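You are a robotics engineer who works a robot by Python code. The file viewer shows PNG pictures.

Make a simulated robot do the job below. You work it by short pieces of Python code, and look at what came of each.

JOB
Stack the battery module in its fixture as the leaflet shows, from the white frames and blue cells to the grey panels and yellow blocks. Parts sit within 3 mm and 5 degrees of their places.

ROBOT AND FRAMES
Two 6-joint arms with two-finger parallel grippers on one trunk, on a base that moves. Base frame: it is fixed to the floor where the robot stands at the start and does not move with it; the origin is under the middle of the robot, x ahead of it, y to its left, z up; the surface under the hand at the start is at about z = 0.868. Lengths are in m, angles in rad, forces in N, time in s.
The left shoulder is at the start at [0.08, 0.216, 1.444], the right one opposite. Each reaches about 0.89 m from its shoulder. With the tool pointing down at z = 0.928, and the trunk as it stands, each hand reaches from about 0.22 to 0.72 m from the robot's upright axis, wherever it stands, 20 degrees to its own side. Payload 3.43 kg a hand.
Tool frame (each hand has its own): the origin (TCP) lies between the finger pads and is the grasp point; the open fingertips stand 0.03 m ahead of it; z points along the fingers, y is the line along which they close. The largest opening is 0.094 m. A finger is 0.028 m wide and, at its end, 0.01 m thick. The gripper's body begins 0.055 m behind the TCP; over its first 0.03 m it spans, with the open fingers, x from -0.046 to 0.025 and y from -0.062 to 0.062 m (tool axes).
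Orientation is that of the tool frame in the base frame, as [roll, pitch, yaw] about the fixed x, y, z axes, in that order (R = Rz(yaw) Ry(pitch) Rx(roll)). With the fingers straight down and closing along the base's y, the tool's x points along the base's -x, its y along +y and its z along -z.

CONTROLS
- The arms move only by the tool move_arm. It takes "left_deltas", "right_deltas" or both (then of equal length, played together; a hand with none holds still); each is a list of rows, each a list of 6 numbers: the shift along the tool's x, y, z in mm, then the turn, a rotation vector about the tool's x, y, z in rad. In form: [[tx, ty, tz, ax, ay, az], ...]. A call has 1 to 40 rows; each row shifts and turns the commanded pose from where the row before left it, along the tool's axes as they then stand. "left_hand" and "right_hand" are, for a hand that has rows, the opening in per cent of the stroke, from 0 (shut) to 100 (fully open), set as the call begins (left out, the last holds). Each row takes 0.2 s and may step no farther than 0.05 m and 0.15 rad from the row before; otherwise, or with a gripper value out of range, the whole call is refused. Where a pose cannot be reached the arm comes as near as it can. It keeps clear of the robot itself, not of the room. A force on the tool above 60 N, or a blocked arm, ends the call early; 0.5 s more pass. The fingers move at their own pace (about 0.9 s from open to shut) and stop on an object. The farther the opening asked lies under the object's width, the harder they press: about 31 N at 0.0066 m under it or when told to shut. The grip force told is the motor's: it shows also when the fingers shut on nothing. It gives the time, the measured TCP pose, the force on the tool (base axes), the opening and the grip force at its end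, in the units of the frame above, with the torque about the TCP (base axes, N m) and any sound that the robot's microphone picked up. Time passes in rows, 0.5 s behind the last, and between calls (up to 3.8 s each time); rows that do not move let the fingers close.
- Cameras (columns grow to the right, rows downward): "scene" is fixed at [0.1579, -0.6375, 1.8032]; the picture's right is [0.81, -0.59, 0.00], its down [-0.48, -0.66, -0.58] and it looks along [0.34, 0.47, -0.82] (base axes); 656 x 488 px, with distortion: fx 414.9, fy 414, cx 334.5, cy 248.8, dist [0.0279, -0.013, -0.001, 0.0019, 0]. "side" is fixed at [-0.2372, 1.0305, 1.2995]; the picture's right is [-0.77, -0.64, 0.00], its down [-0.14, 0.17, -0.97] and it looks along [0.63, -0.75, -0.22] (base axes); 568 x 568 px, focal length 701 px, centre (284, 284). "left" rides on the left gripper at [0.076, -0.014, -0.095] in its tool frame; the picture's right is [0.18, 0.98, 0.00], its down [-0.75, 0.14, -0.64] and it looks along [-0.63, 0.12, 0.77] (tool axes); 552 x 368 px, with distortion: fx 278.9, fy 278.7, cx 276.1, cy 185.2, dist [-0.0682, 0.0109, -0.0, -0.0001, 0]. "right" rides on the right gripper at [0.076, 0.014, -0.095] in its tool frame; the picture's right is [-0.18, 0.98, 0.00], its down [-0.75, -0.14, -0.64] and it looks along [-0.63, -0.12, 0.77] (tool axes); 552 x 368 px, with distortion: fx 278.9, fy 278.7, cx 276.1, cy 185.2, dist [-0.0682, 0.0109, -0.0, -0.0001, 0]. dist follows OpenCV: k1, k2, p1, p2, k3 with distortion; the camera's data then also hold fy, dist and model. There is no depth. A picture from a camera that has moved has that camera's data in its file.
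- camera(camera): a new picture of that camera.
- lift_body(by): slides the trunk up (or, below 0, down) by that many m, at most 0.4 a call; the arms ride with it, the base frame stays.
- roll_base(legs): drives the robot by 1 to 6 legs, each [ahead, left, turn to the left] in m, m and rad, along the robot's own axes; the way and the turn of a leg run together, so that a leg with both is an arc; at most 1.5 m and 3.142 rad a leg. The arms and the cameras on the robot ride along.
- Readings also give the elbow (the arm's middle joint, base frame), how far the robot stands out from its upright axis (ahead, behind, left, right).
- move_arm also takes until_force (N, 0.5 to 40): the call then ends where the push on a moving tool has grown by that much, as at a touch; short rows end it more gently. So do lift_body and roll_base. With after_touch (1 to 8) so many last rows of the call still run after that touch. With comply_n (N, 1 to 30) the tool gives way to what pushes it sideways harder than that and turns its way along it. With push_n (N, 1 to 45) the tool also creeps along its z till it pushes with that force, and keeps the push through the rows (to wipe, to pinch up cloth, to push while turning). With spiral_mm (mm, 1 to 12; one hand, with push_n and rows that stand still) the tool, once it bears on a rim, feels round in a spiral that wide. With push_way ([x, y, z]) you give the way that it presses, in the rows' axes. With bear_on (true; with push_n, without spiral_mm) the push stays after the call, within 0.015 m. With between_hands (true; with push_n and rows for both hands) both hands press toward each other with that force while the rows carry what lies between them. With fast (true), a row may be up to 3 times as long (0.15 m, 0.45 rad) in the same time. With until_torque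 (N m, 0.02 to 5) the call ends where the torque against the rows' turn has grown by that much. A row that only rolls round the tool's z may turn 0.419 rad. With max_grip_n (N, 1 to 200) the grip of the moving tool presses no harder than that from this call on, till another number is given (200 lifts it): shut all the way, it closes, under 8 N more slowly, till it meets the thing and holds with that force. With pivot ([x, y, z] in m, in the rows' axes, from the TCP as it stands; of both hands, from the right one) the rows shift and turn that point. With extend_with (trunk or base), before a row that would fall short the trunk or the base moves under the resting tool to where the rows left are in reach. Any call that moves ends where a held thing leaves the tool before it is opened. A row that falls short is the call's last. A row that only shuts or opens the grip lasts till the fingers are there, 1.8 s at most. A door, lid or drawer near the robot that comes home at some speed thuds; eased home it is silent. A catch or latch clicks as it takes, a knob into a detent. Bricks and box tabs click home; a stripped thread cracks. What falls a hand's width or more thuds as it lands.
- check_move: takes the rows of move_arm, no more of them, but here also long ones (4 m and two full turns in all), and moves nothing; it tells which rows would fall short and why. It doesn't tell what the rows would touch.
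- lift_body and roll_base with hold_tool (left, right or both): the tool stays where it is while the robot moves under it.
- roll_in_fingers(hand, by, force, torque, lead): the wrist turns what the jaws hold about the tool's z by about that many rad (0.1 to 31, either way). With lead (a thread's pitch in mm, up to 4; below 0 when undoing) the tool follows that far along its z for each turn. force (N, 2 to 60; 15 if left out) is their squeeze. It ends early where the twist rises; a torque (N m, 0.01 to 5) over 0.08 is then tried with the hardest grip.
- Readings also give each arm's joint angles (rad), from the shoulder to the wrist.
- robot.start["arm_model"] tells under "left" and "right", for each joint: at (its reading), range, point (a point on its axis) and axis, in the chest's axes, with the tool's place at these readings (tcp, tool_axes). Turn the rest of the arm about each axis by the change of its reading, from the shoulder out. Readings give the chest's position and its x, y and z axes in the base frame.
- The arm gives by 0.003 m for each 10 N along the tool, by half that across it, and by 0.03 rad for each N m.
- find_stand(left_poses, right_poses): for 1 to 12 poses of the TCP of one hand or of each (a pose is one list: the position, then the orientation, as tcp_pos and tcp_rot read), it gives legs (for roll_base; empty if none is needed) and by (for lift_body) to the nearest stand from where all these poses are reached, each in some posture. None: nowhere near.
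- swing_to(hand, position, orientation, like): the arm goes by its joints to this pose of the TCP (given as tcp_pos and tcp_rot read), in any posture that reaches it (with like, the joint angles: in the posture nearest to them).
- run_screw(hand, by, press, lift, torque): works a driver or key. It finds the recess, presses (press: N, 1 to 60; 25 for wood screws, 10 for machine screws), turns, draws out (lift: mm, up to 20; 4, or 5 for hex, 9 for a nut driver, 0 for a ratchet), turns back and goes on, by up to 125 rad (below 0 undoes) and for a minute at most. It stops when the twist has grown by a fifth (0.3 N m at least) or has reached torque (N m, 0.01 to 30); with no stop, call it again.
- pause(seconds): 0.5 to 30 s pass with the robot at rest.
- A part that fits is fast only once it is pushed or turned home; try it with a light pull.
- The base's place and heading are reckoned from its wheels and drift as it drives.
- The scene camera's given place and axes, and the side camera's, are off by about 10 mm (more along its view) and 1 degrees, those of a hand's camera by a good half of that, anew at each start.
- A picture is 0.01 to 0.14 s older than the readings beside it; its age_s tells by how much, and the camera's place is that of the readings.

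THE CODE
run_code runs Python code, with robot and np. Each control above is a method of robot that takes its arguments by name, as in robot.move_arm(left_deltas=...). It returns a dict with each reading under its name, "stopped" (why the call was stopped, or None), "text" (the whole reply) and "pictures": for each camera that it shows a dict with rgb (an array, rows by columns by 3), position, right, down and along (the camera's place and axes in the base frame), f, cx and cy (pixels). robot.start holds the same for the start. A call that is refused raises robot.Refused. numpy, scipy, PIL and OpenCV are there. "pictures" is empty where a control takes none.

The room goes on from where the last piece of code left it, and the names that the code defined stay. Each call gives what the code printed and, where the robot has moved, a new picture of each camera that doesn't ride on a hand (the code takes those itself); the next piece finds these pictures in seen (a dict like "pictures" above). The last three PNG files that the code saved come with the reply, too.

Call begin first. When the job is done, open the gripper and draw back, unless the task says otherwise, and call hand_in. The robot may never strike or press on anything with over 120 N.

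Request:
begin()

```text
The code runs in /workdir/runs/start0.
t: 0.0
left_tcp_pos: [0.5883, 0.2677, 1.0009]
left_tcp_rot: [3.142, 0.001, 3.141]
left_force: [-0.4, 1.0, -0.2]
left_wrist_torque: [-0.01, -0.01, -0.01]
left_finger_gap: 0.0939
left_finger_force: 0.1
left_joint angles: [0.101, 0.469, 0.0, 1.431, 0.0, -1.901, -0.101]
left_elbow: [0.2754, 0.2365, 1.1348]
right_tcp_pos: [0.5191, -0.2102, 0.9994]
right_tcp_rot: [-3.142, -0.002, 3.141]
right_force: [-0.2, 0.0, 0.7]
right_wrist_torque: [-0.01, 0.01, -0.01]
right_finger_gap: 0.094
right_finger_force: 0.1
right_joint angles: [-0.014, 0.279, 0.0, 1.724, 0.0, -2.004, 0.014]
right_elbow: [0.219, -0.2114, 1.1052]
trunk travel left (down, up): [-0.775, 0.065]
robot x, y, heading: [0.0017, 0.0023, -0.002]
stands out: [0.633, 0.332, 0.329, 0.304]
chest position: [0.0007, 0.0012, 1.4424]
chest axes: [[1.0, 0.0, -0.0003], [0.0, 1.0, 0.0], [0.0003, 0.0, 1.0]]
at 0 s; pictures: scene, side
```

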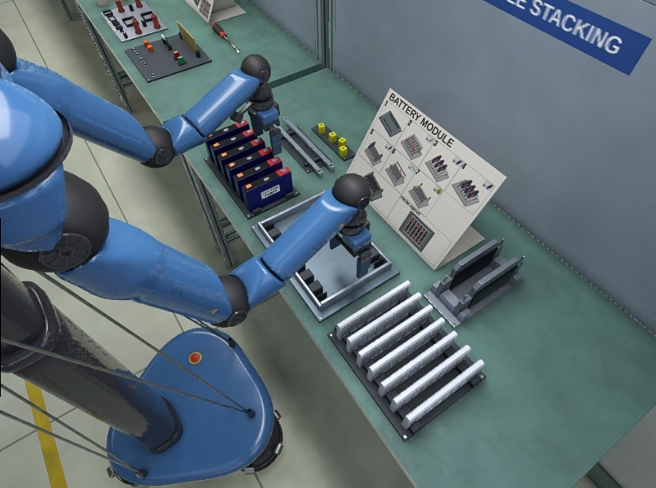

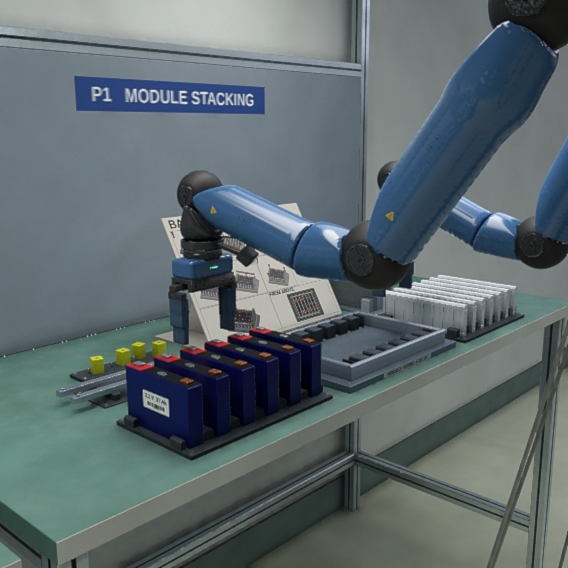

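```python
from PIL import Image
import cv2, os
print(robot.start.keys())
print(robot.start['arm_model'])
def save(p,name,scale=1,crop=None):
    a=p['rgb'] if isinstance(p,dict) else p
    if crop: a=a[crop[1]:crop[3],crop[0]:crop[2]]
    if scale!=1: a=cv2.resize(a,None,fx=scale,fy=scale,interpolation=cv2.INTER_CUBIC)
    Image.fromarray(a).save(name)
l=robot.camera(camera='left'); r=robot.camera(camera='right')
print(l.keys()); print({k:v for k,v in l['pictures']['left'].items() if k!='rgb'})
save(l['pictures']['left'],'l.png',2); save(r['pictures']['right'],'r.png',2)
save(robot.start['pictures']['scene'],'s.png',5,(350,80,520,280))
```

```text
dict_keys(['stopped', 'text', 't', 'left_tcp_pos', 'left_tcp_rot', 'left_force', 'left_wrist_torque', 'left_finger_gap', 'left_finger_force', 'left_joint angles', 'left_elbow', 'right_tcp_pos', 'right_tcp_rot', 'right_force', 'right_wrist_torque', 'right_finger_gap', 'right_finger_force', 'right_joint angles', 'right_elbow', 'trunk travel left (down, up)', 'robot x, y, heading', 'stands out', 'chest position', 'chest axes', 'pictures', 'arm_model'])
{'left': {'at': [0.10123, 0.46914, 0.0, 1.43187, 0.0, -1.90084, -0.10088], 'range': [[-1.8675, 1.8675], [-1.15192, 2.16421], [0.0, 0.0], [0.03491, 2.56563], [-2.86234, 2.86234], [-2.00713, 2.00713], [-3.00197, 3.00197]], 'point': [[0.0796, 0.2156, 0.1021], [0.0796, 0.2156, 0.0002], [0.1286, 0.2206, -0.0967], [0.2756, 0.2355, -0.3063], [0.3831, 0.2464, -0.3083], [0.5863, 0.2671, -0.2383], [0.5864, 0.2671, -0.3083]], 'axis': [[-0.0003, 0.0, 1.0], [0.101, -0.9949, 0.0], [0.0, 0.0, 0.0], [0.101, -0.9949, 0.0], [-0.9411, -0.0956, -0.3244], [0.101, -0.9949, 0.0], [-0.0003, 0.0, 1.0]], 'slides': [False, False, False, False, False, False, False], 'tcp': [0.5864, 0.2671, -0.4433], 'tool_axes':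 [[-1.0, -0.0003, -0.0003], [-0.0003, 1.0, 0.0], [0.0003, 0.0, -1.0]]}, 'right': {'at': [-0.01326, 0.2789, 0.0, 1.72473, -0.00017, -2.00364, 0.01326], 'range': [[-1.8675, 1.8675], [-1.15192, 2.16421], [0.0, 0.0], [0.03491, 2.56563], [-2.86234, 2.86234], [-2.00713, 2.00713], [-3.00197, 3.00197]], 'point': [[0.0796, -0.2156, 0.1021], [0.0796, -0.2156, 0.0002], [0.1096, -0.2152, -0.1043], [0.2151, -0.2139, -0.338], [0.3228, -0.2124, -0.3289], [0.5188, -0.2098, -0.2383], [0.5188, -0.2098, -0.3083]], 'axis': [[0.0003, 0.0, -1.0], [0.0132, -0.9999, 0.0], [0.0, 0.0, 0.0], [0.0132, -0.9999, 0.0], [0.9076, 0.012, 0.4197], [0.0132, -0.9999, 0.0001], [0.0003, -0.0001, -1.0]], 'slides': [False, False, False, False, False, False, False], 'tcp': [0.5189, -0.2098, -0.4433], 'tool_axes': [[-1.0, 0.0, -0.0003], [0.0, 1.0, -0.0001], [0.0003, -0.0001, -1.0]]}}
dict_keys(['stopped', 'text', 'taken', 'pictures'])
{'position': array([0.5123, 0.254 , 1.0944]), 'right': array([-1.841e-01,  9.830e-01, -6.000e-04]), 'down': array([0.7543, 0.1417, 0.6412]), 'along': array([ 0.6303,  0.1176, -0.7674]), 'f': 278.9, 'cx': 276.1, 'cy': 185.2, 'fy': 278.7, 'dist': array([-0.0682,  0.0109, -0.    , -0.0001,  0.    ]), 'model': 'radial', 'age_s': 0.032}
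at 0 s; pictures: l.png, r.png, s.png
```

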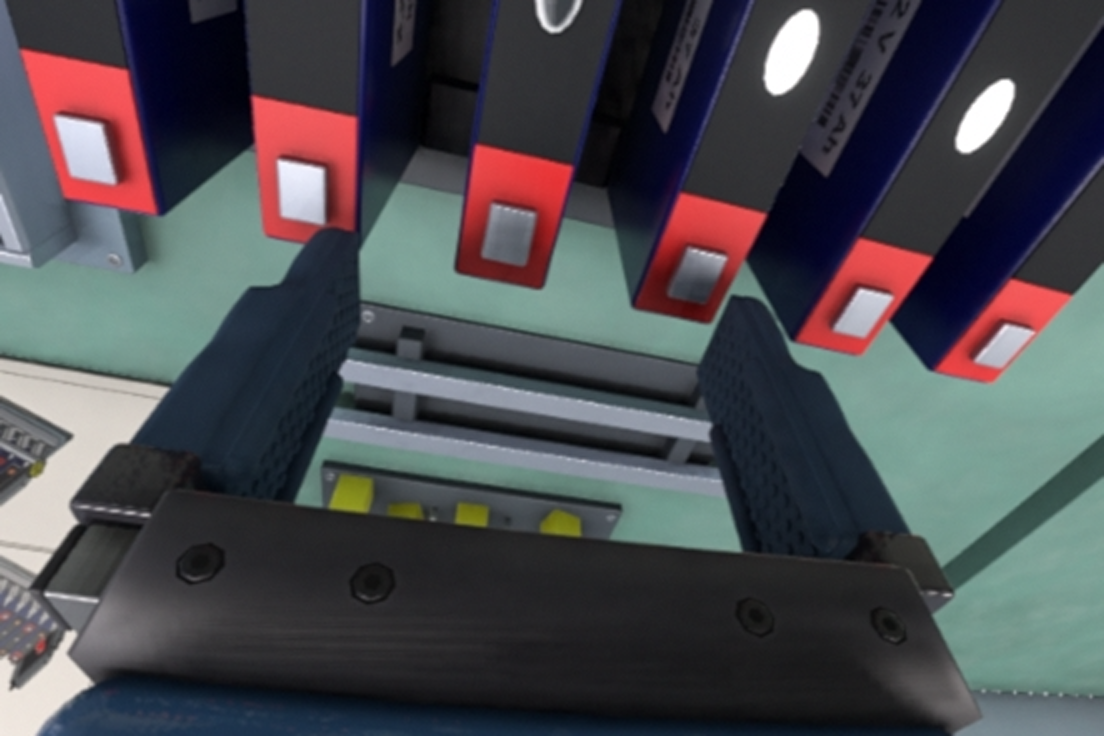

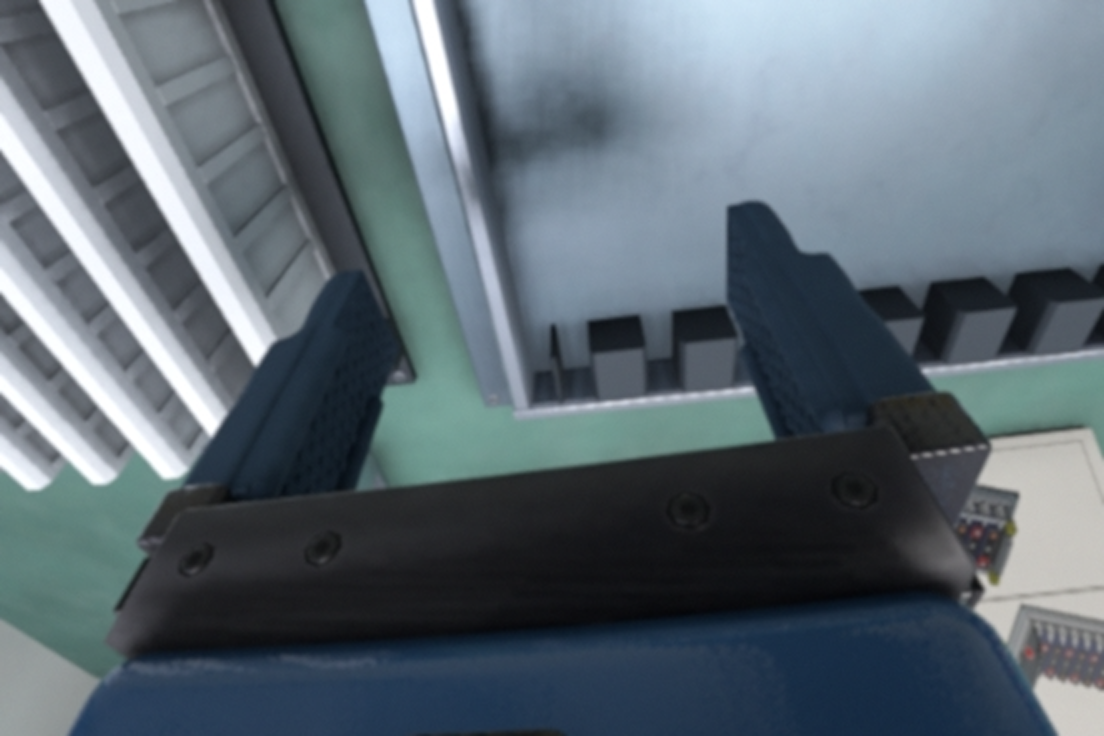

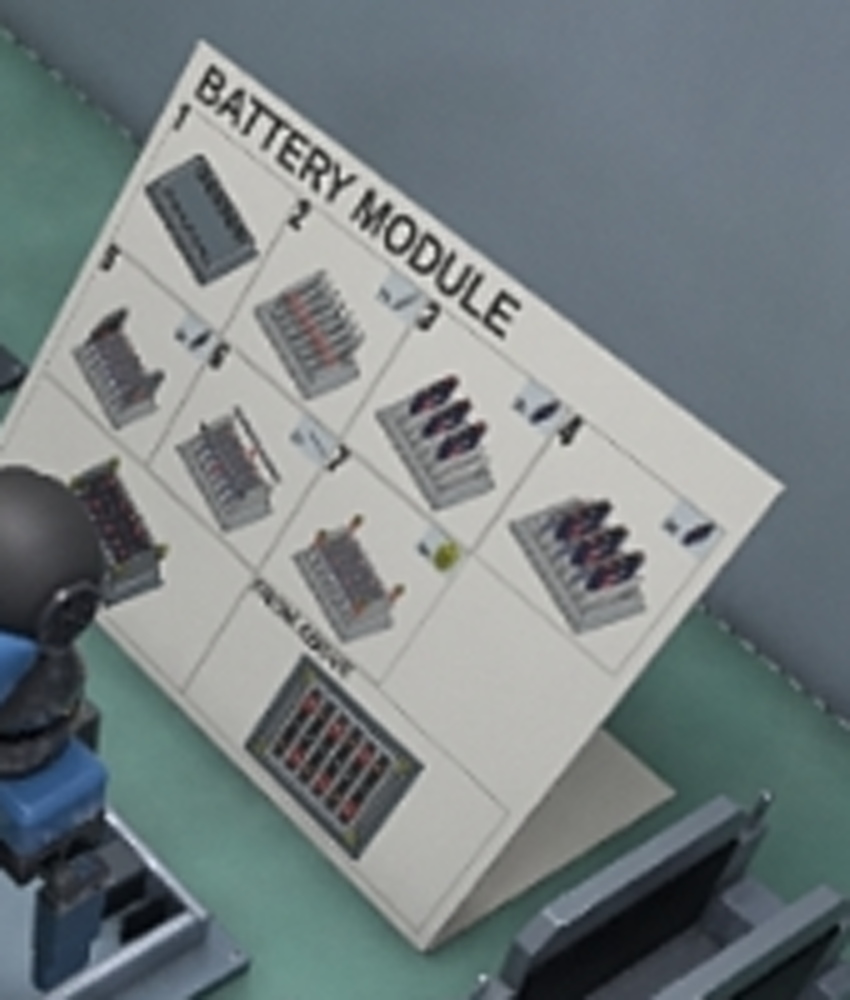

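```python
from scipy.spatial.transform import Rotation as Rot
import pickle, time
np.set_printoptions(precision=4,suppress=True,linewidth=160)
S={k:v for k,v in robot.start.items()}
def upd(r):
    for k,v in r.items():
        if k not in('pictures',): S[k]=v
    return r
def pose(h): return np.array(S[h+'_tcp_pos'],float), Rot.from_euler('xyz',S[h+'_tcp_rot']).as_matrix()
def Kd(c):
    K=np.array([[c['f'],0,c['cx']],[0,c.get('fy',c['f']),c['cy']],[0,0,1.]]); d=np.array(c.get('dist',np.zeros(5)),float); return K,d
def camR(c):
    M=np.array([c['right'],c['down'],c['along']],float).T
    u,s,vt=np.linalg.svd(M); return u@vt
def ray(c,uv):
    K,d=Kd(c); uv=np.array(uv,float).reshape(-1,1,2)
    n=cv2.undistortPointsIter(uv,K,d,None,None,(cv2.TERM_CRITERIA_COUNT|cv2.TERM_CRITERIA_EPS,50,1e-9)).reshape(-1,2)
    v=np.c_[n,np.ones(len(n))]@camR(c).T
    return v/np.linalg.norm(v,axis=1,keepdims=True)
def onz(c,uv,z):
    v=ray(c,uv); p=np.array(c['position']); t=(z-p[2])/v[:,2]; return p+v*t[:,None]
def proj(c,P):
    K,d=Kd(c); P=np.array(P,float).reshape(-1,3); q=(P-np.array(c['position']))@camR(c)
    return cv2.projectPoints(q,np.zeros(3),np.zeros(3),K,d)[0].reshape(-1,2)
def tri(obs):
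    A=np.zeros((3,3)); b=np.zeros(3)
    for c,uv in obs:
        v=ray(c,uv)[0]; M=np.eye(3)-np.outer(v,v); A+=M; b+=M@np.array(c['position'])
    P=np.linalg.solve(A,b); return P,[np.round(proj(c,P)[0]-np.array(uv),1) for c,uv in obs]
sc=robot.start['pictures']['scene']; sd=robot.start['pictures']['side']
print({k:v for k,v in sc.items() if k!='rgb'});print({k:v for k,v in sd.items() if k!='rgb'})
for n,uv in dict(leafR=(435,270),leafback=(485,239),fix_nr=(320,321),fix_fr=(400,273),fix_nl=(252,226),fr_nl=(329,334),fr_nr=(405,440),fr_fr=(487,377),cell_nr=(249,218),cell_fr=(300,193),pan1=(425,294),pan2=(456,328),pan3=(523,277),yel=(322,130),yel4=(343,152),bar1=(284,118),bar2=(333,168)).items():
    print(n,onz(sc,uv,0.868))
print(tri([(sc,(390,88)),(sd,(163,218))]))
save(sc,'s.png',3,(190,90,540,450))
save(sd,'s2.png',2,(0,180,568,480))
```

```text
{'position': array([ 0.1579, -0.6375,  1.8032]), 'right': array([ 0.8088, -0.5881,  0.    ]), 'down': array([-0.4801, -0.6601, -0.5777]), 'along': array([ 0.3398,  0.4672, -0.8162]), 'f': 414.9, 'cx': 334.5, 'cy': 248.8, 'fy': 414.0, 'dist': array([ 0.0279, -0.013 , -0.001 ,  0.0019,  0.    ]), 'model': 'radial', 'age_s': 0.063}
{'position': array([-0.2372,  1.0305,  1.2995]), 'right': array([-0.7652, -0.6438,  0.    ]), 'down': array([-0.1438,  0.1709, -0.9747]), 'along': array([ 0.6275, -0.7459, -0.2233]), 'f': 701.4, 'cx': 284.0, 'cy': 284.0, 'age_s': 0.099}
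leafR [[ 0.7224 -0.3153  0.868 ]]
leafback [[ 0.9068 -0.3223  0.868 ]]
fix_nr [[ 0.3902 -0.2574  0.868 ]]
fix_fr [[ 0.6412 -0.2678  0.868 ]]
fix_nl [[0.4028 0.1022 0.868 ]]
fr_nl [[ 0.3882 -0.2982  0.868 ]]
fr_nr [[ 0.3788 -0.5815  0.868 ]]
fr_fr [[ 0.616 -0.591  0.868]]
cell_nr [[0.4104 0.1334 0.868 ]]
cell_fr [[0.5849 0.1288 0.868 ]]
pan1 [[ 0.6508 -0.3531  0.868 ]]
pan2 [[ 0.6465 -0.466   0.868 ]]
pan3 [[ 0.8924 -0.4656  0.868 ]]
yel [[0.8083 0.3306 0.868 ]]
yel4 [[0.8005 0.1986 0.868 ]]
bar1 [[0.7367 0.4631 0.868 ]]
bar2 [[0.7298 0.1573 0.868 ]]
(array([0.8784, 0.097 , 1.1171]), [array([-0.6,  3.2]), array([-2.4, -3.4])])
at 0 s; pictures: s.png, s2.png
```

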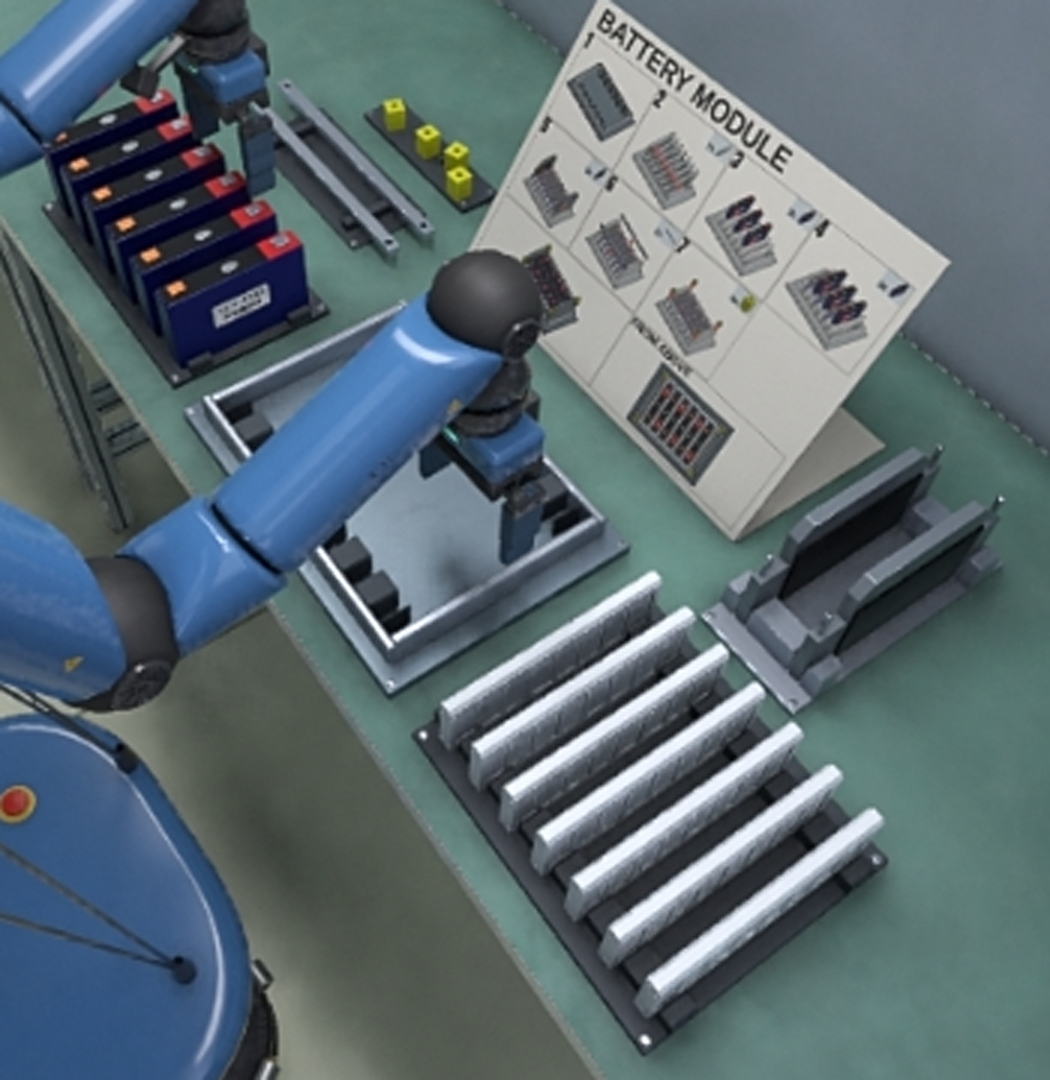

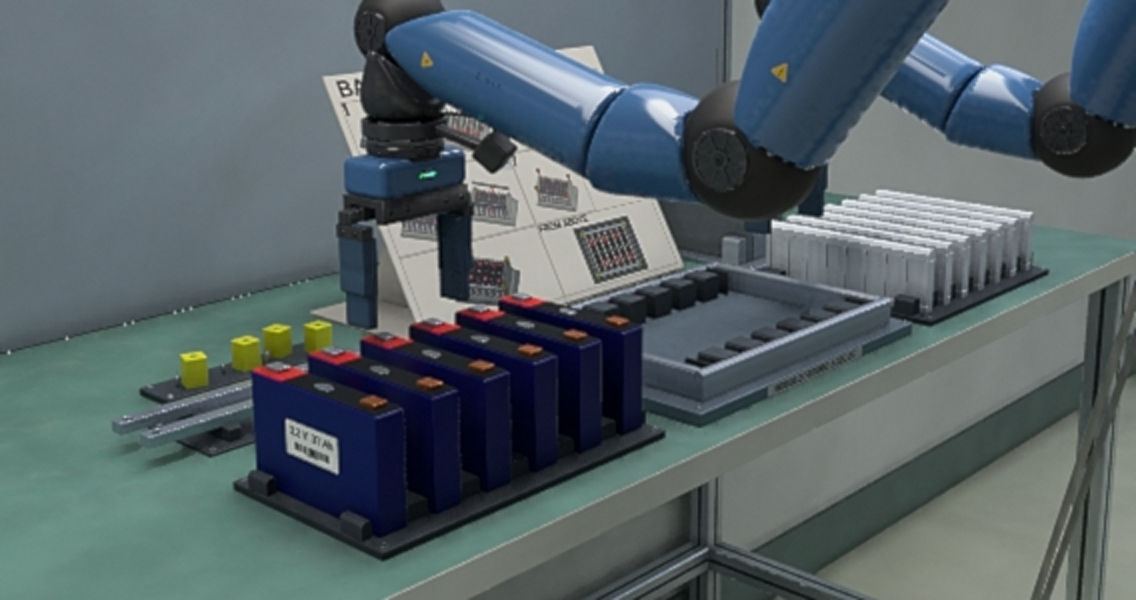

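```python
RD=np.diag([-1.,1,-1])
def Rt(a=0,yaw=0):  # a: fingers lean forward; yaw about base z
    return Rot.from_euler('z',yaw).as_matrix()@Rot.from_euler('y',-a).as_matrix()@RD
def mkrows(p0,R0,p1,R1,step=0.03,ang=0.11,n=None,ease=True):
    d=np.array(p1)-p0; rv=Rot.from_matrix(R0.T@R1).as_rotvec()
    if n is None: n=int(max(1,np.ceil(np.linalg.norm(d)/step),np.ceil(np.linalg.norm(rv)/ang)))
    w=np.ones(n)
    if ease and n>=3: w=np.r_[0.35,0.7,np.ones(n-2),0.7,0.35][:]; w=w/w.sum()
    else: w=w/w.sum()
    rows=[];R=R0.copy()
    for wi in w:
        rows.append(list(R.T@d*wi*1000)+list(rv*wi)); R=R@Rot.from_rotvec(rv*wi).as_matrix()
    return [[float(x) for x in r] for r in rows]
def show(h):
    p,R=pose(h); e=Rot.from_matrix(R@RD.T).as_rotvec()
    print(h,'p',p,'rv(deg)',np.degrees(e).round(2),'F',S[h+'_force'],'T',S[h+'_wrist_torque'],'gap',S[h+'_finger_gap'],'gf',S[h+'_finger_force'],'t',S['t'])
def go(h,p=None,R=None,grip=None,step=0.03,ang=0.11,quiet=False,hold=0,**kw):
    p0,R0=pose(h)
    if p is None: p=p0
    if R is None: R=R0
    rows=mkrows(p0,R0,p,R,step,ang)+[[0]*6]*hold
    r=None
    while rows:
        a={h+'_deltas':rows[:40]}; rows=rows[40:]
        if grip is not None: a[h+'_hand']=grip
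        r=upd(robot.move_arm(**a,**kw))
        if r['stopped']: print('STOPPED:',r['stopped']); break
    if not quiet: show(h)
    return r
def chk(h,p,R):
    p0,R0=pose(h); rows=mkrows(p0,R0,p,R,0.05,0.15,ease=False)
    r=robot.check_move(**{h+'_deltas':rows}); print(r['text']); return r
SHOTS={}
def cam(h,name=None):
    c=robot.camera(camera=h)['pictures'][h]
    if h in('left','right'): c['tcp'],c['R']=pose(h)
    c['name']=h
    if name: SHOTS[name]=c
    return c
chk('right',[0.55,-0.21,1.12],Rt(0.2))
r=go('right',[0.55,-0.21,1.12],Rt(0.2))
print(r['text'])
chk('right',[0.76,-0.19,1.12],Rt(0.56))
```

```text
right hand would fall short: row 1, 2, 3 (row 1: joint 5 at its end (1 is at the shoulder); short by 0.033 m and 0.052 rad; the last pose is in reach with the trunk moved by 0.05 m; with extend_with the robot looks for a place from which the rows are in reach)
right p [ 0.5229 -0.2106  1.008 ] rv(deg) [-0.21 -1.15  0.02] F [-0.1, -0.1, 1.2] T [0.04, 0.0, -0.01] gap 0.094 gf 0.1 t 0.8
t: 0.8
left_tcp_pos: [0.5887, 0.2678, 1.0006]
left_tcp_rot: [3.142, 0.001, 3.141]
left_force: [0.0, -0.5, 0.0]
left_wrist_torque: [0.0, 0.0, -0.03]
left_finger_gap: 0.0939
left_finger_force: 0.1
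left_joint angles: [0.101, 0.469, 0.0, 1.429, 0.0, -1.899, -0.101]
left_elbow: [0.2754, 0.2365, 1.1348]
right_tcp_pos: [0.5229, -0.2106, 1.008]
right_tcp_rot: [-3.138, 0.02, 3.142]
right_force: [-0.1, -0.1, 1.2]
right_wrist_torque: [0.04, 0.0, -0.01]
right_finger_gap: 0.094
right_finger_force: 0.1
right_joint angles: [-0.016, 0.286, 0.0, 1.745, -0.003, -2.012, 0.012]
right_elbow: [0.2185, -0.2148, 1.1059]
right hand out of reach, approached as far as the arm can: row 2 (row 2: joint 5 at its end (1 is at the shoulder); short by 0.016 m and 0.017 rad)
right joints allow a turn about the tool's z of: [2.967, -2.967]
trunk travel left (down, up): [-0.775, 0.065]
robot x, y, heading: [0.0017, 0.0023, -0.002]
stands out: [0.633, 0.332, 0.329, 0.304]
chest position: [0.0007, 0.0013, 1.4424]
chest axes: [[1.0, 0.0, -0.0003], [0.0, 1.0, 0.0], [0.0003, 0.0, 1.0]]
every row is in reach
at 1 s; pictures: scene, side
```

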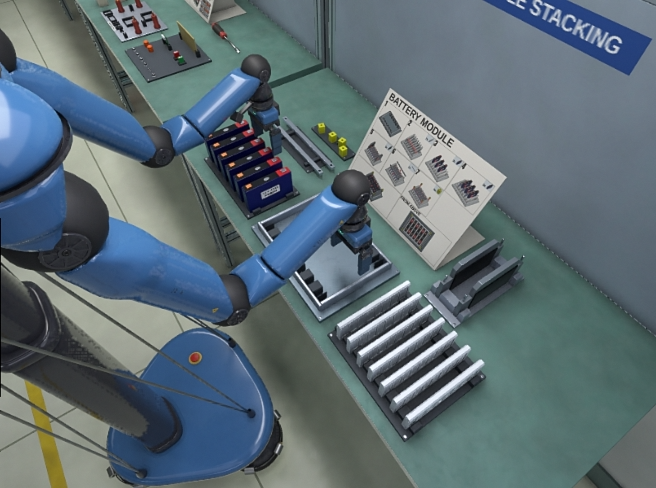

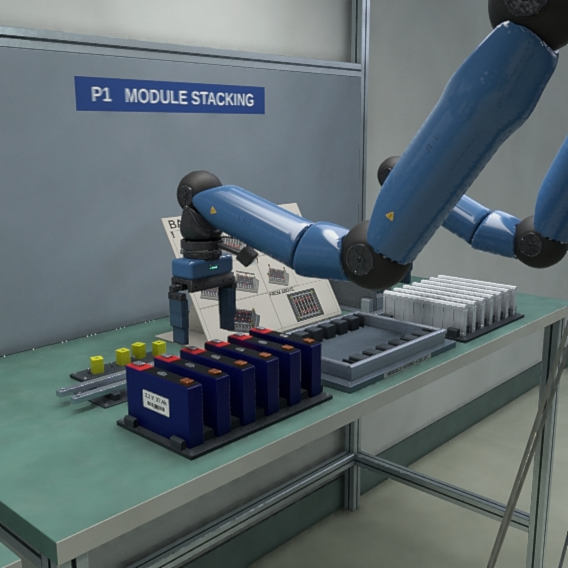

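```python
from scipy.optimize import least_squares
AM=robot.start['arm_model']
def fk(h,q):
    m=AM[h]; T=np.eye(4)
    for i in range(7):
        ax=np.array(m['axis'][i]); 
        if np.linalg.norm(ax)<0.5: continue
        Rr=Rot.from_rotvec(ax/np.linalg.norm(ax)*(q[i]-m['at'][i])).as_matrix(); pt=np.array(m['point'][i])
        Ti=np.eye(4); Ti[:3,:3]=Rr; Ti[:3,3]=pt-Rr@pt; T=T@Ti
    return T[:3,:3]@np.array(m['tcp'])+T[:3,3], T[:3,:3]@np.array(m['tool_axes']).T
IDX=[0,1,3,4,5,6]
def ik(h,p,R,chest=None,q0=None):
    cp=np.array(S['chest position'] if chest is None else chest)
    q0=np.array(AM[h]['at'] if q0 is None else q0,float)
    def f(x):
        q=np.zeros(7); q[IDX]=x; pp,RR=fk(h,q)
        return np.r_[pp+cp-p,0.3*Rot.from_matrix(RR.T@R).as_rotvec()]
    s=least_squares(f,q0[IDX]); q=np.zeros(7); q[IDX]=s.x
    rg=np.array(AM[h]['range'])[IDX]; marg=np.minimum(s.x-rg[:,0],rg[:,1]-s.x)
    return q,np.linalg.norm(s.fun),marg
# max z for tool down as function of the horizontal distance from the shoulder axis, chest at top
for d in np.arange(0.25,0.75,0.05):
    ok=[]
    for z in np.arange(0.86,1.3,0.01):
        q,e,m=ik('right',np.array([0.08+d,-0.2156,z]),RD,[0,0,1.507])
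        if e<1e-4 and m.min()>0: ok.append(z)
    print(round(d,2),(round(min(ok),2),round(max(ok),2)) if ok else None)
```

```text
0.25 (np.float64(0.86), np.float64(1.04))
0.3 (np.float64(0.86), np.float64(1.03))
0.35 (np.float64(0.86), np.float64(1.04))
0.4 (np.float64(0.86), np.float64(1.05))
0.45 (np.float64(0.86), np.float64(1.06))
0.5 (np.float64(0.86), np.float64(1.09))
0.55 (np.float64(0.9), np.float64(1.13))
0.6 (np.float64(0.98), np.float64(1.19))
0.65 (np.float64(1.09), np.float64(1.29))
0.7 None
at 1 s; pictures: none, as the robot has not moved
```

```python
r=upd(robot.lift_body(by=0.064)); print(r['text'])
def okp(h,p,R):
    q,e,m=ik(h,np.array(p,float),R); return e<1e-4 and m.min()>0.0, m.round(2)
def go(h,p=None,R=None,grip=None,step=0.03,ang=0.11,quiet=False,hold=0,check=True,**kw):
    p0,R0=pose(h)
    if p is None: p=p0
    if R is None: R=R0
    rows=mkrows(p0,R0,np.array(p,float),R,step,ang)+[[0]*6]*hold
    if check:
        t=robot.check_move(**{h+'_deltas':rows[:40]})['text']
        if 'every row is in reach' not in t: raise RuntimeError(t)
    r=None
    while rows:
        a={h+'_deltas':rows[:40]}; rows=rows[40:]
        if grip is not None: a[h+'_hand']=grip
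        r=upd(robot.move_arm(**a,**kw))
        if r['stopped']: print('STOPPED:',r['stopped']); break
        if 'out of reach' in r['text']: print([l for l in r['text'].split('\n') if 'out of reach' in l]); break
    if not quiet: show(h)
    return r
go('right',[0.66,-0.15,1.14],Rt(0.56))
c=cam('right','leaf0'); save(c['rgb'][::-1,::-1],'r.png',2)
```

```text
t: 2.2
left_tcp_pos: [0.5867, 0.2686, 1.0627]
left_tcp_rot: [3.142, 0.001, 3.141]
left_force: [0.6, -0.7, -0.4]
left_wrist_torque: [-0.01, 0.02, -0.03]
left_finger_gap: 0.0939
left_finger_force: 0.0
left_joint angles: [0.101, 0.469, 0.0, 1.431, 0.0, -1.901, -0.101]
left_elbow: [0.276, 0.2326, 1.2016]
right_tcp_pos: [0.522, -0.2098, 1.0722]
right_tcp_rot: [-3.138, 0.018, -3.141]
right_force: [0.1, -1.2, 1.1]
right_wrist_torque: [-0.02, -0.02, 0.03]
right_finger_gap: 0.094
right_finger_force: 0.0
right_joint angles: [-0.014, 0.284, 0.0, 1.745, -0.003, -2.012, 0.012]
right_elbow: [0.2129, -0.2154, 1.167]
trunk travel left (down, up): [-0.839, 0.001]
robot x, y, heading: [0.0017, 0.0023, -0.002]
stands out: [0.633, 0.332, 0.329, 0.304]
chest position: [0.0004, -0.0001, 1.5078]
chest axes: [[1.0, 0.0, -0.0002], [0.0, 1.0, 0.0], [0.0002, 0.0, 1.0]]
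right p [ 0.6609 -0.1496  1.1429] rv(deg) [  0.16 -32.09  -0.09] F [0.3, 0.4, -1.0] T [0.0, 0.04, -0.02] gap 0.094 gf 0.0 t 4.1
at 4 s; pictures: scene, side, r.png
```

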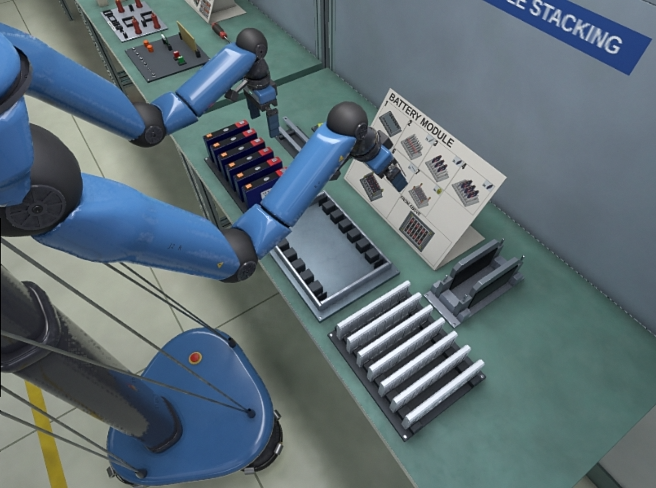

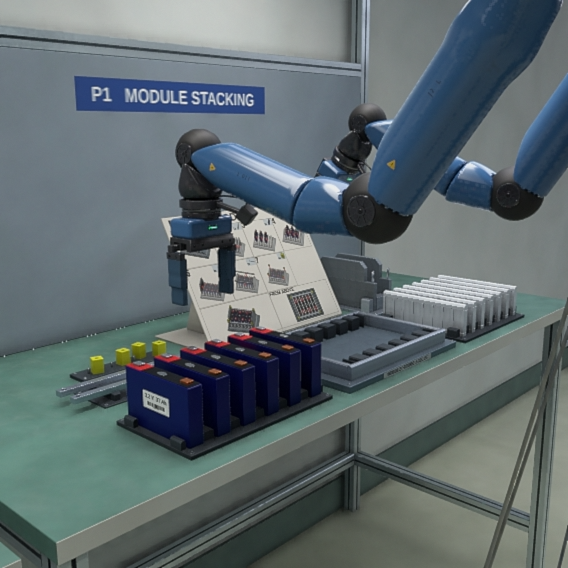

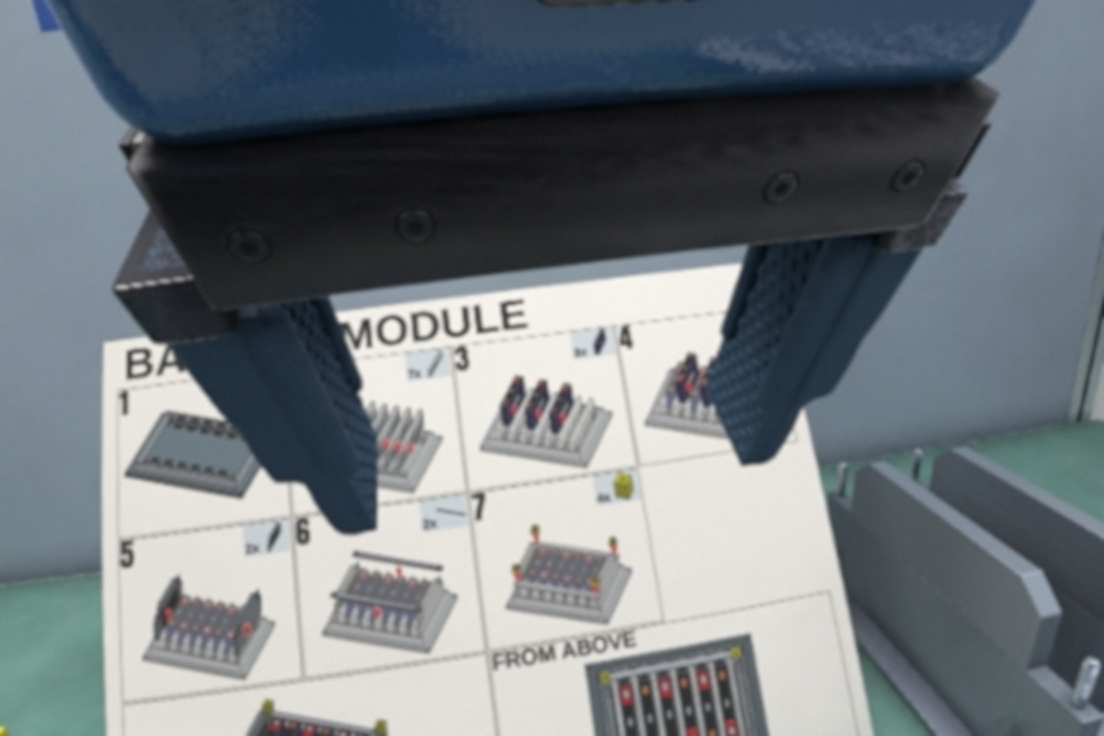

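```python
def showf(c,name,scale=2,crop=None):
    a=c['rgb'][::-1,::-1] if c['name'] in('left','right') else c['rgb']
    save(np.ascontiguousarray(a),name,scale,crop)
c=SHOTS['leaf0']
print(tri([(sc,(390,88)),(sd,(163,218)),(c,(551-51.3,367-170.8))]))
go('right',[0.58,-0.45,1.14],Rt(0.25))
L0=np.array([0.7224,0,0.868]); Ls=np.array([0.156,0,0.25]); Ln=np.array([-0.848,0,0.53])
def leafpose(y,v,dist=0.19,a=0.62):
    L=L0+Ls*v+np.array([0,y,0]); C=L+Ln*dist; R=Rt(a)
    return C-R@np.array([0.076,-0.014,-0.095])+np.array([0,-0.012,0]),R
go('left',[0.66,0.2,1.14],Rt(0.5))
ims=[]
for i,(y,v) in enumerate([(0.04,0.76),(-0.06,0.76),(-0.16,0.76)]):
    p,R=leafpose(y,v); print(p,okp('left',p,R))
    go('left',p,R); c=cam('left',f'leafA{i}'); showf(c,f'l{i}.png',3,(100,130,450,368))
```

```text
(array([0.883 , 0.0906, 1.1196]), [array([2.3, 3. ]), array([-1.4, -5. ]), array([ 7. , -5.6])])
right p [ 0.5792 -0.4515  1.1389] rv(deg) [  0.16 -14.67   0.11] F [1.3, -0.9, 0.7] T [0.01, 0.03, 0.02] gap 0.094 gf 0.1 t 7.2
left p [0.6596 0.2019 1.1409] rv(deg) [ -0.04 -28.42   0.18] F [-0.5, -0.1, 0.4] T [0.01, 0.0, 0.04] gap 0.0939 gf 0.0 t 8.9
[0.7969 0.042  1.1255] (np.True_, array([1.59, 1.29, 0.73, 2.67, 0.95, 2.68]))
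left p [0.7973 0.042  1.1258] rv(deg) [  0.17 -35.58  -0.02] F [-0.4, 0.3, 0.6] T [0.02, 0.01, 0.0] gap 0.0939 gf 0.0 t 11.3
[ 0.7969 -0.058   1.1255] (np.False_, array([1.44, 1.01, 0.18, 2.53, 1.2 , 2.41]))
Traceback (most recent call last):
  File "code6", line 16, in <module>
    go('left',p,R); c=cam('left',f'leafA{i}'); showf(c,f'l{i}.png',3,(100,130,450,368))
    ~~^^^^^^^^^^^^
  File "code5", line 12, in go
    if 'every row is in reach' not in t: raise RuntimeError(t)
                                         ^^^^^^^^^^^^^^^^^^^^^
RuntimeError: left hand would fall short: row 5, 6 (row 5: the arm is stretched; short by 0.01 m and 0.0 rad; the last pose is in reach with the trunk moved by -0.05 m; with extend_with the robot looks for a place from which the rows are in reach)
at 11 s; pictures: scene, side, l0.png
```

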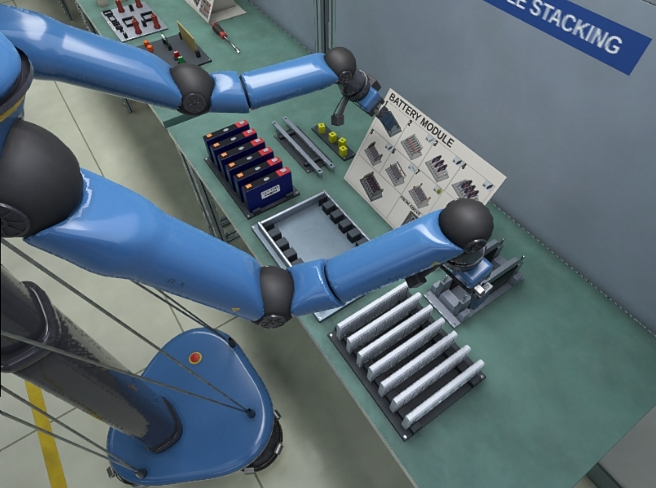

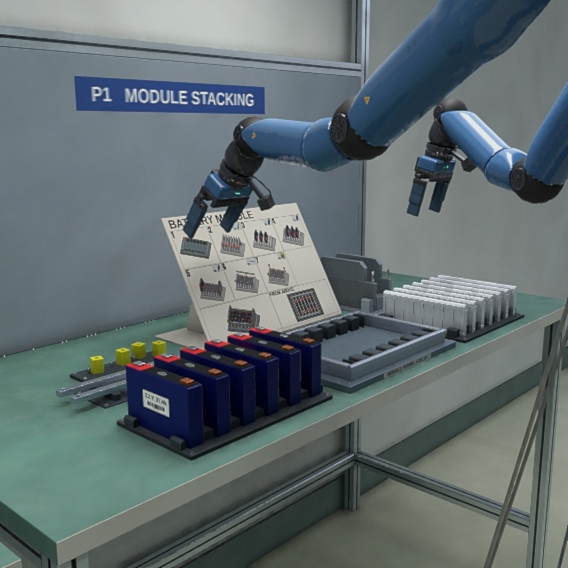

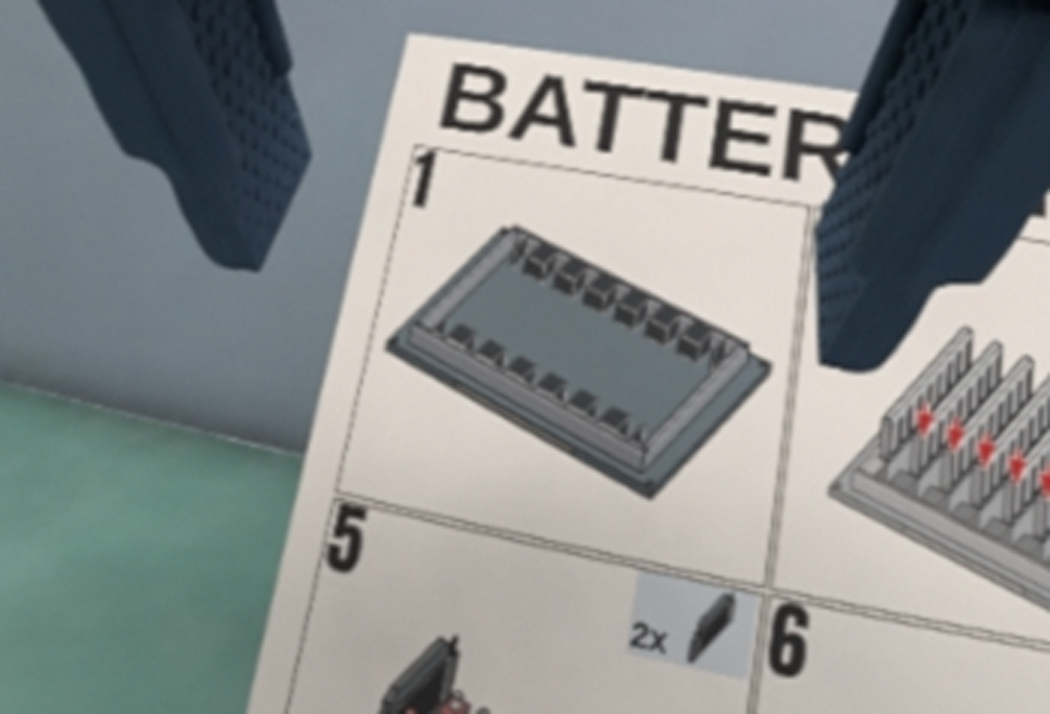

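```python
go('left',[0.72,0.1,1.26],Rt(0.62))
go('right',[0.62,-0.55,1.30],Rt(0.62))
upd(robot.lift_body(by=-0.15)); show('left'); show('right')
for i,(y,v) in enumerate([(-0.06,0.76),(-0.16,0.76)]):
    p,R=leafpose(y,v); print(p,okp('left',p,R))
    go('left',p,R); c=cam('left',f'leafA{i+1}'); showf(c,f'l{i}.png',3,(100,130,552,368))
```

```text
left p [0.7203 0.0987 1.2575] rv(deg) [  0.04 -35.58  -0.12] F [0.5, -0.9, -0.3] T [-0.03, -0.03, 0.01] gap 0.0939 gf 0.1 t 13.5
right p [ 0.6215 -0.5488  1.2998] rv(deg) [ -0.19 -35.07   0.12] F [0.1, -0.6, -0.8] T [0.02, 0.01, 0.03] gap 0.094 gf 0.1 t 15.7
left p [0.7204 0.0994 1.109 ] rv(deg) [  0.04 -35.58  -0.12] F [0.5, 0.5, 0.6] T [0.02, 0.01, 0.01] gap 0.0939 gf 0.1 t 18.1
right p [ 0.6202 -0.5502  1.1504] rv(deg) [ -0.19 -35.07   0.12] F [-0.6, -0.5, -0.3] T [0.01, -0.02, -0.02] gap 0.094 gf 0.2 t 18.1
[ 0.7969 -0.058   1.1255] (np.True_, array([1.44, 1.04, 0.7 , 2.61, 0.71, 2.57]))
left p [ 0.7962 -0.0609  1.126 ] rv(deg) [  0.15 -35.58  -0.08] F [-0.2, 0.2, -0.7] T [0.02, 0.0, 0.0] gap 0.0939 gf 0.1 t 20.1
[ 0.7969 -0.158   1.1255] (np.False_, array([1.31, 0.79, 0.18, 2.51, 0.97, 2.36]))
Traceback (most recent call last):
  File "code7", line 7, in <module>
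    go('left',p,R); c=cam('left',f'leafA{i+1}'); showf(c,f'l{i}.png',3,(100,130,552,368))
    ~~^^^^^^^^^^^^
  File "code5", line 12, in go
    if 'every row is in reach' not in t: raise RuntimeError(t)
                                         ^^^^^^^^^^^^^^^^^^^^^
RuntimeError: left hand would fall short: row 4, 5, 6 (row 4: the arm is stretched; short by 0.018 m and 0.0 rad; no clear posture reaches the last pose from here; it does with the base 0.1 m ahead and 0.0 to the left; with extend_with the robot looks for a place from which the rows are in reach)
at 20 s; pictures: scene, side, l0.png
```

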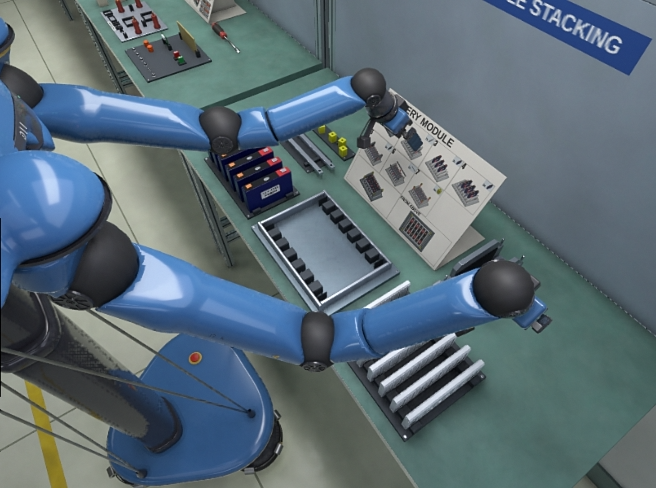

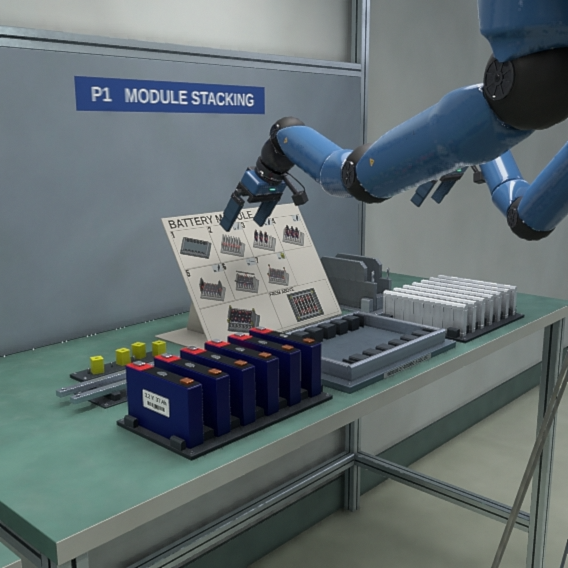

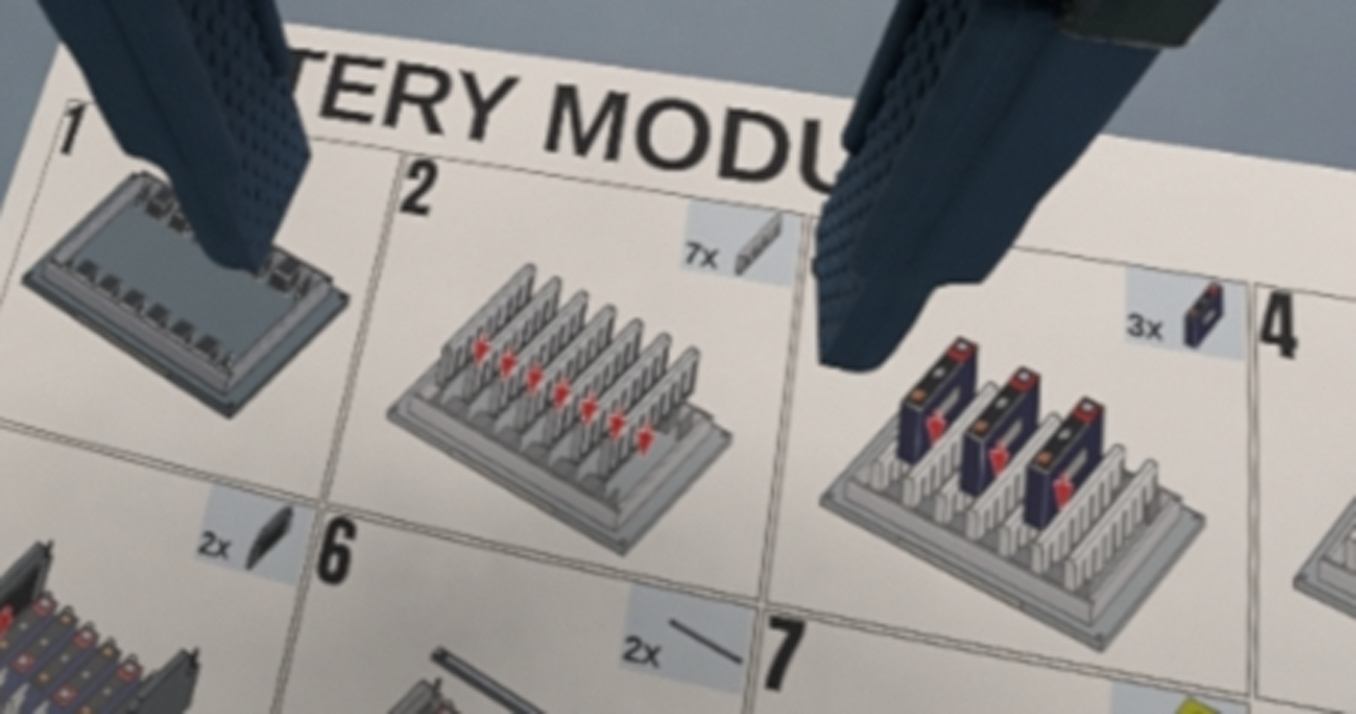

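```python
print(S['left_elbow'],S['right_elbow'])
for i,(y,v) in enumerate([(-0.075,0.48),(0.035,0.48)]):
    p,R=leafpose(y,v,0.18); print(p,okp('left',p,R))
    go('left',p,R); c=cam('left',f'leafB{i}'); showf(c,f'l{i}.png',4 if i else 3,(100,160,552,368) if not i else (160,170,420,368)); print(S['left_elbow'])
```

```text
[0.3908, 0.0725, 1.2366] [0.3009, -0.3903, 1.1242]
[ 0.7617 -0.073   1.0502] (np.True_, array([1.39, 1.22, 0.84, 2.58, 0.75, 2.52]))
left p [ 0.764  -0.0722  1.0482] rv(deg) [ -0.32 -35.41   0.03] F [-0.2, 0.0, 0.3] T [-0.02, 0.0, 0.03] gap 0.0939 gf 0.1 t 21.6
[0.362, 0.0707, 1.1744]
[0.7617 0.037  1.0502] (np.True_, array([1.56, 1.38, 1.14, 2.68, 0.64, 2.71]))
left p [0.7614 0.0378 1.0495] rv(deg) [ -0.05 -35.7   -0.24] F [0.0, -0.4, 0.2] T [0.0, 0.02, 0.03] gap 0.0939 gf 0.0 t 23.3
[0.3452, 0.1282, 1.1285]
at 23 s; pictures: scene, side, l0.png, l1.png
```

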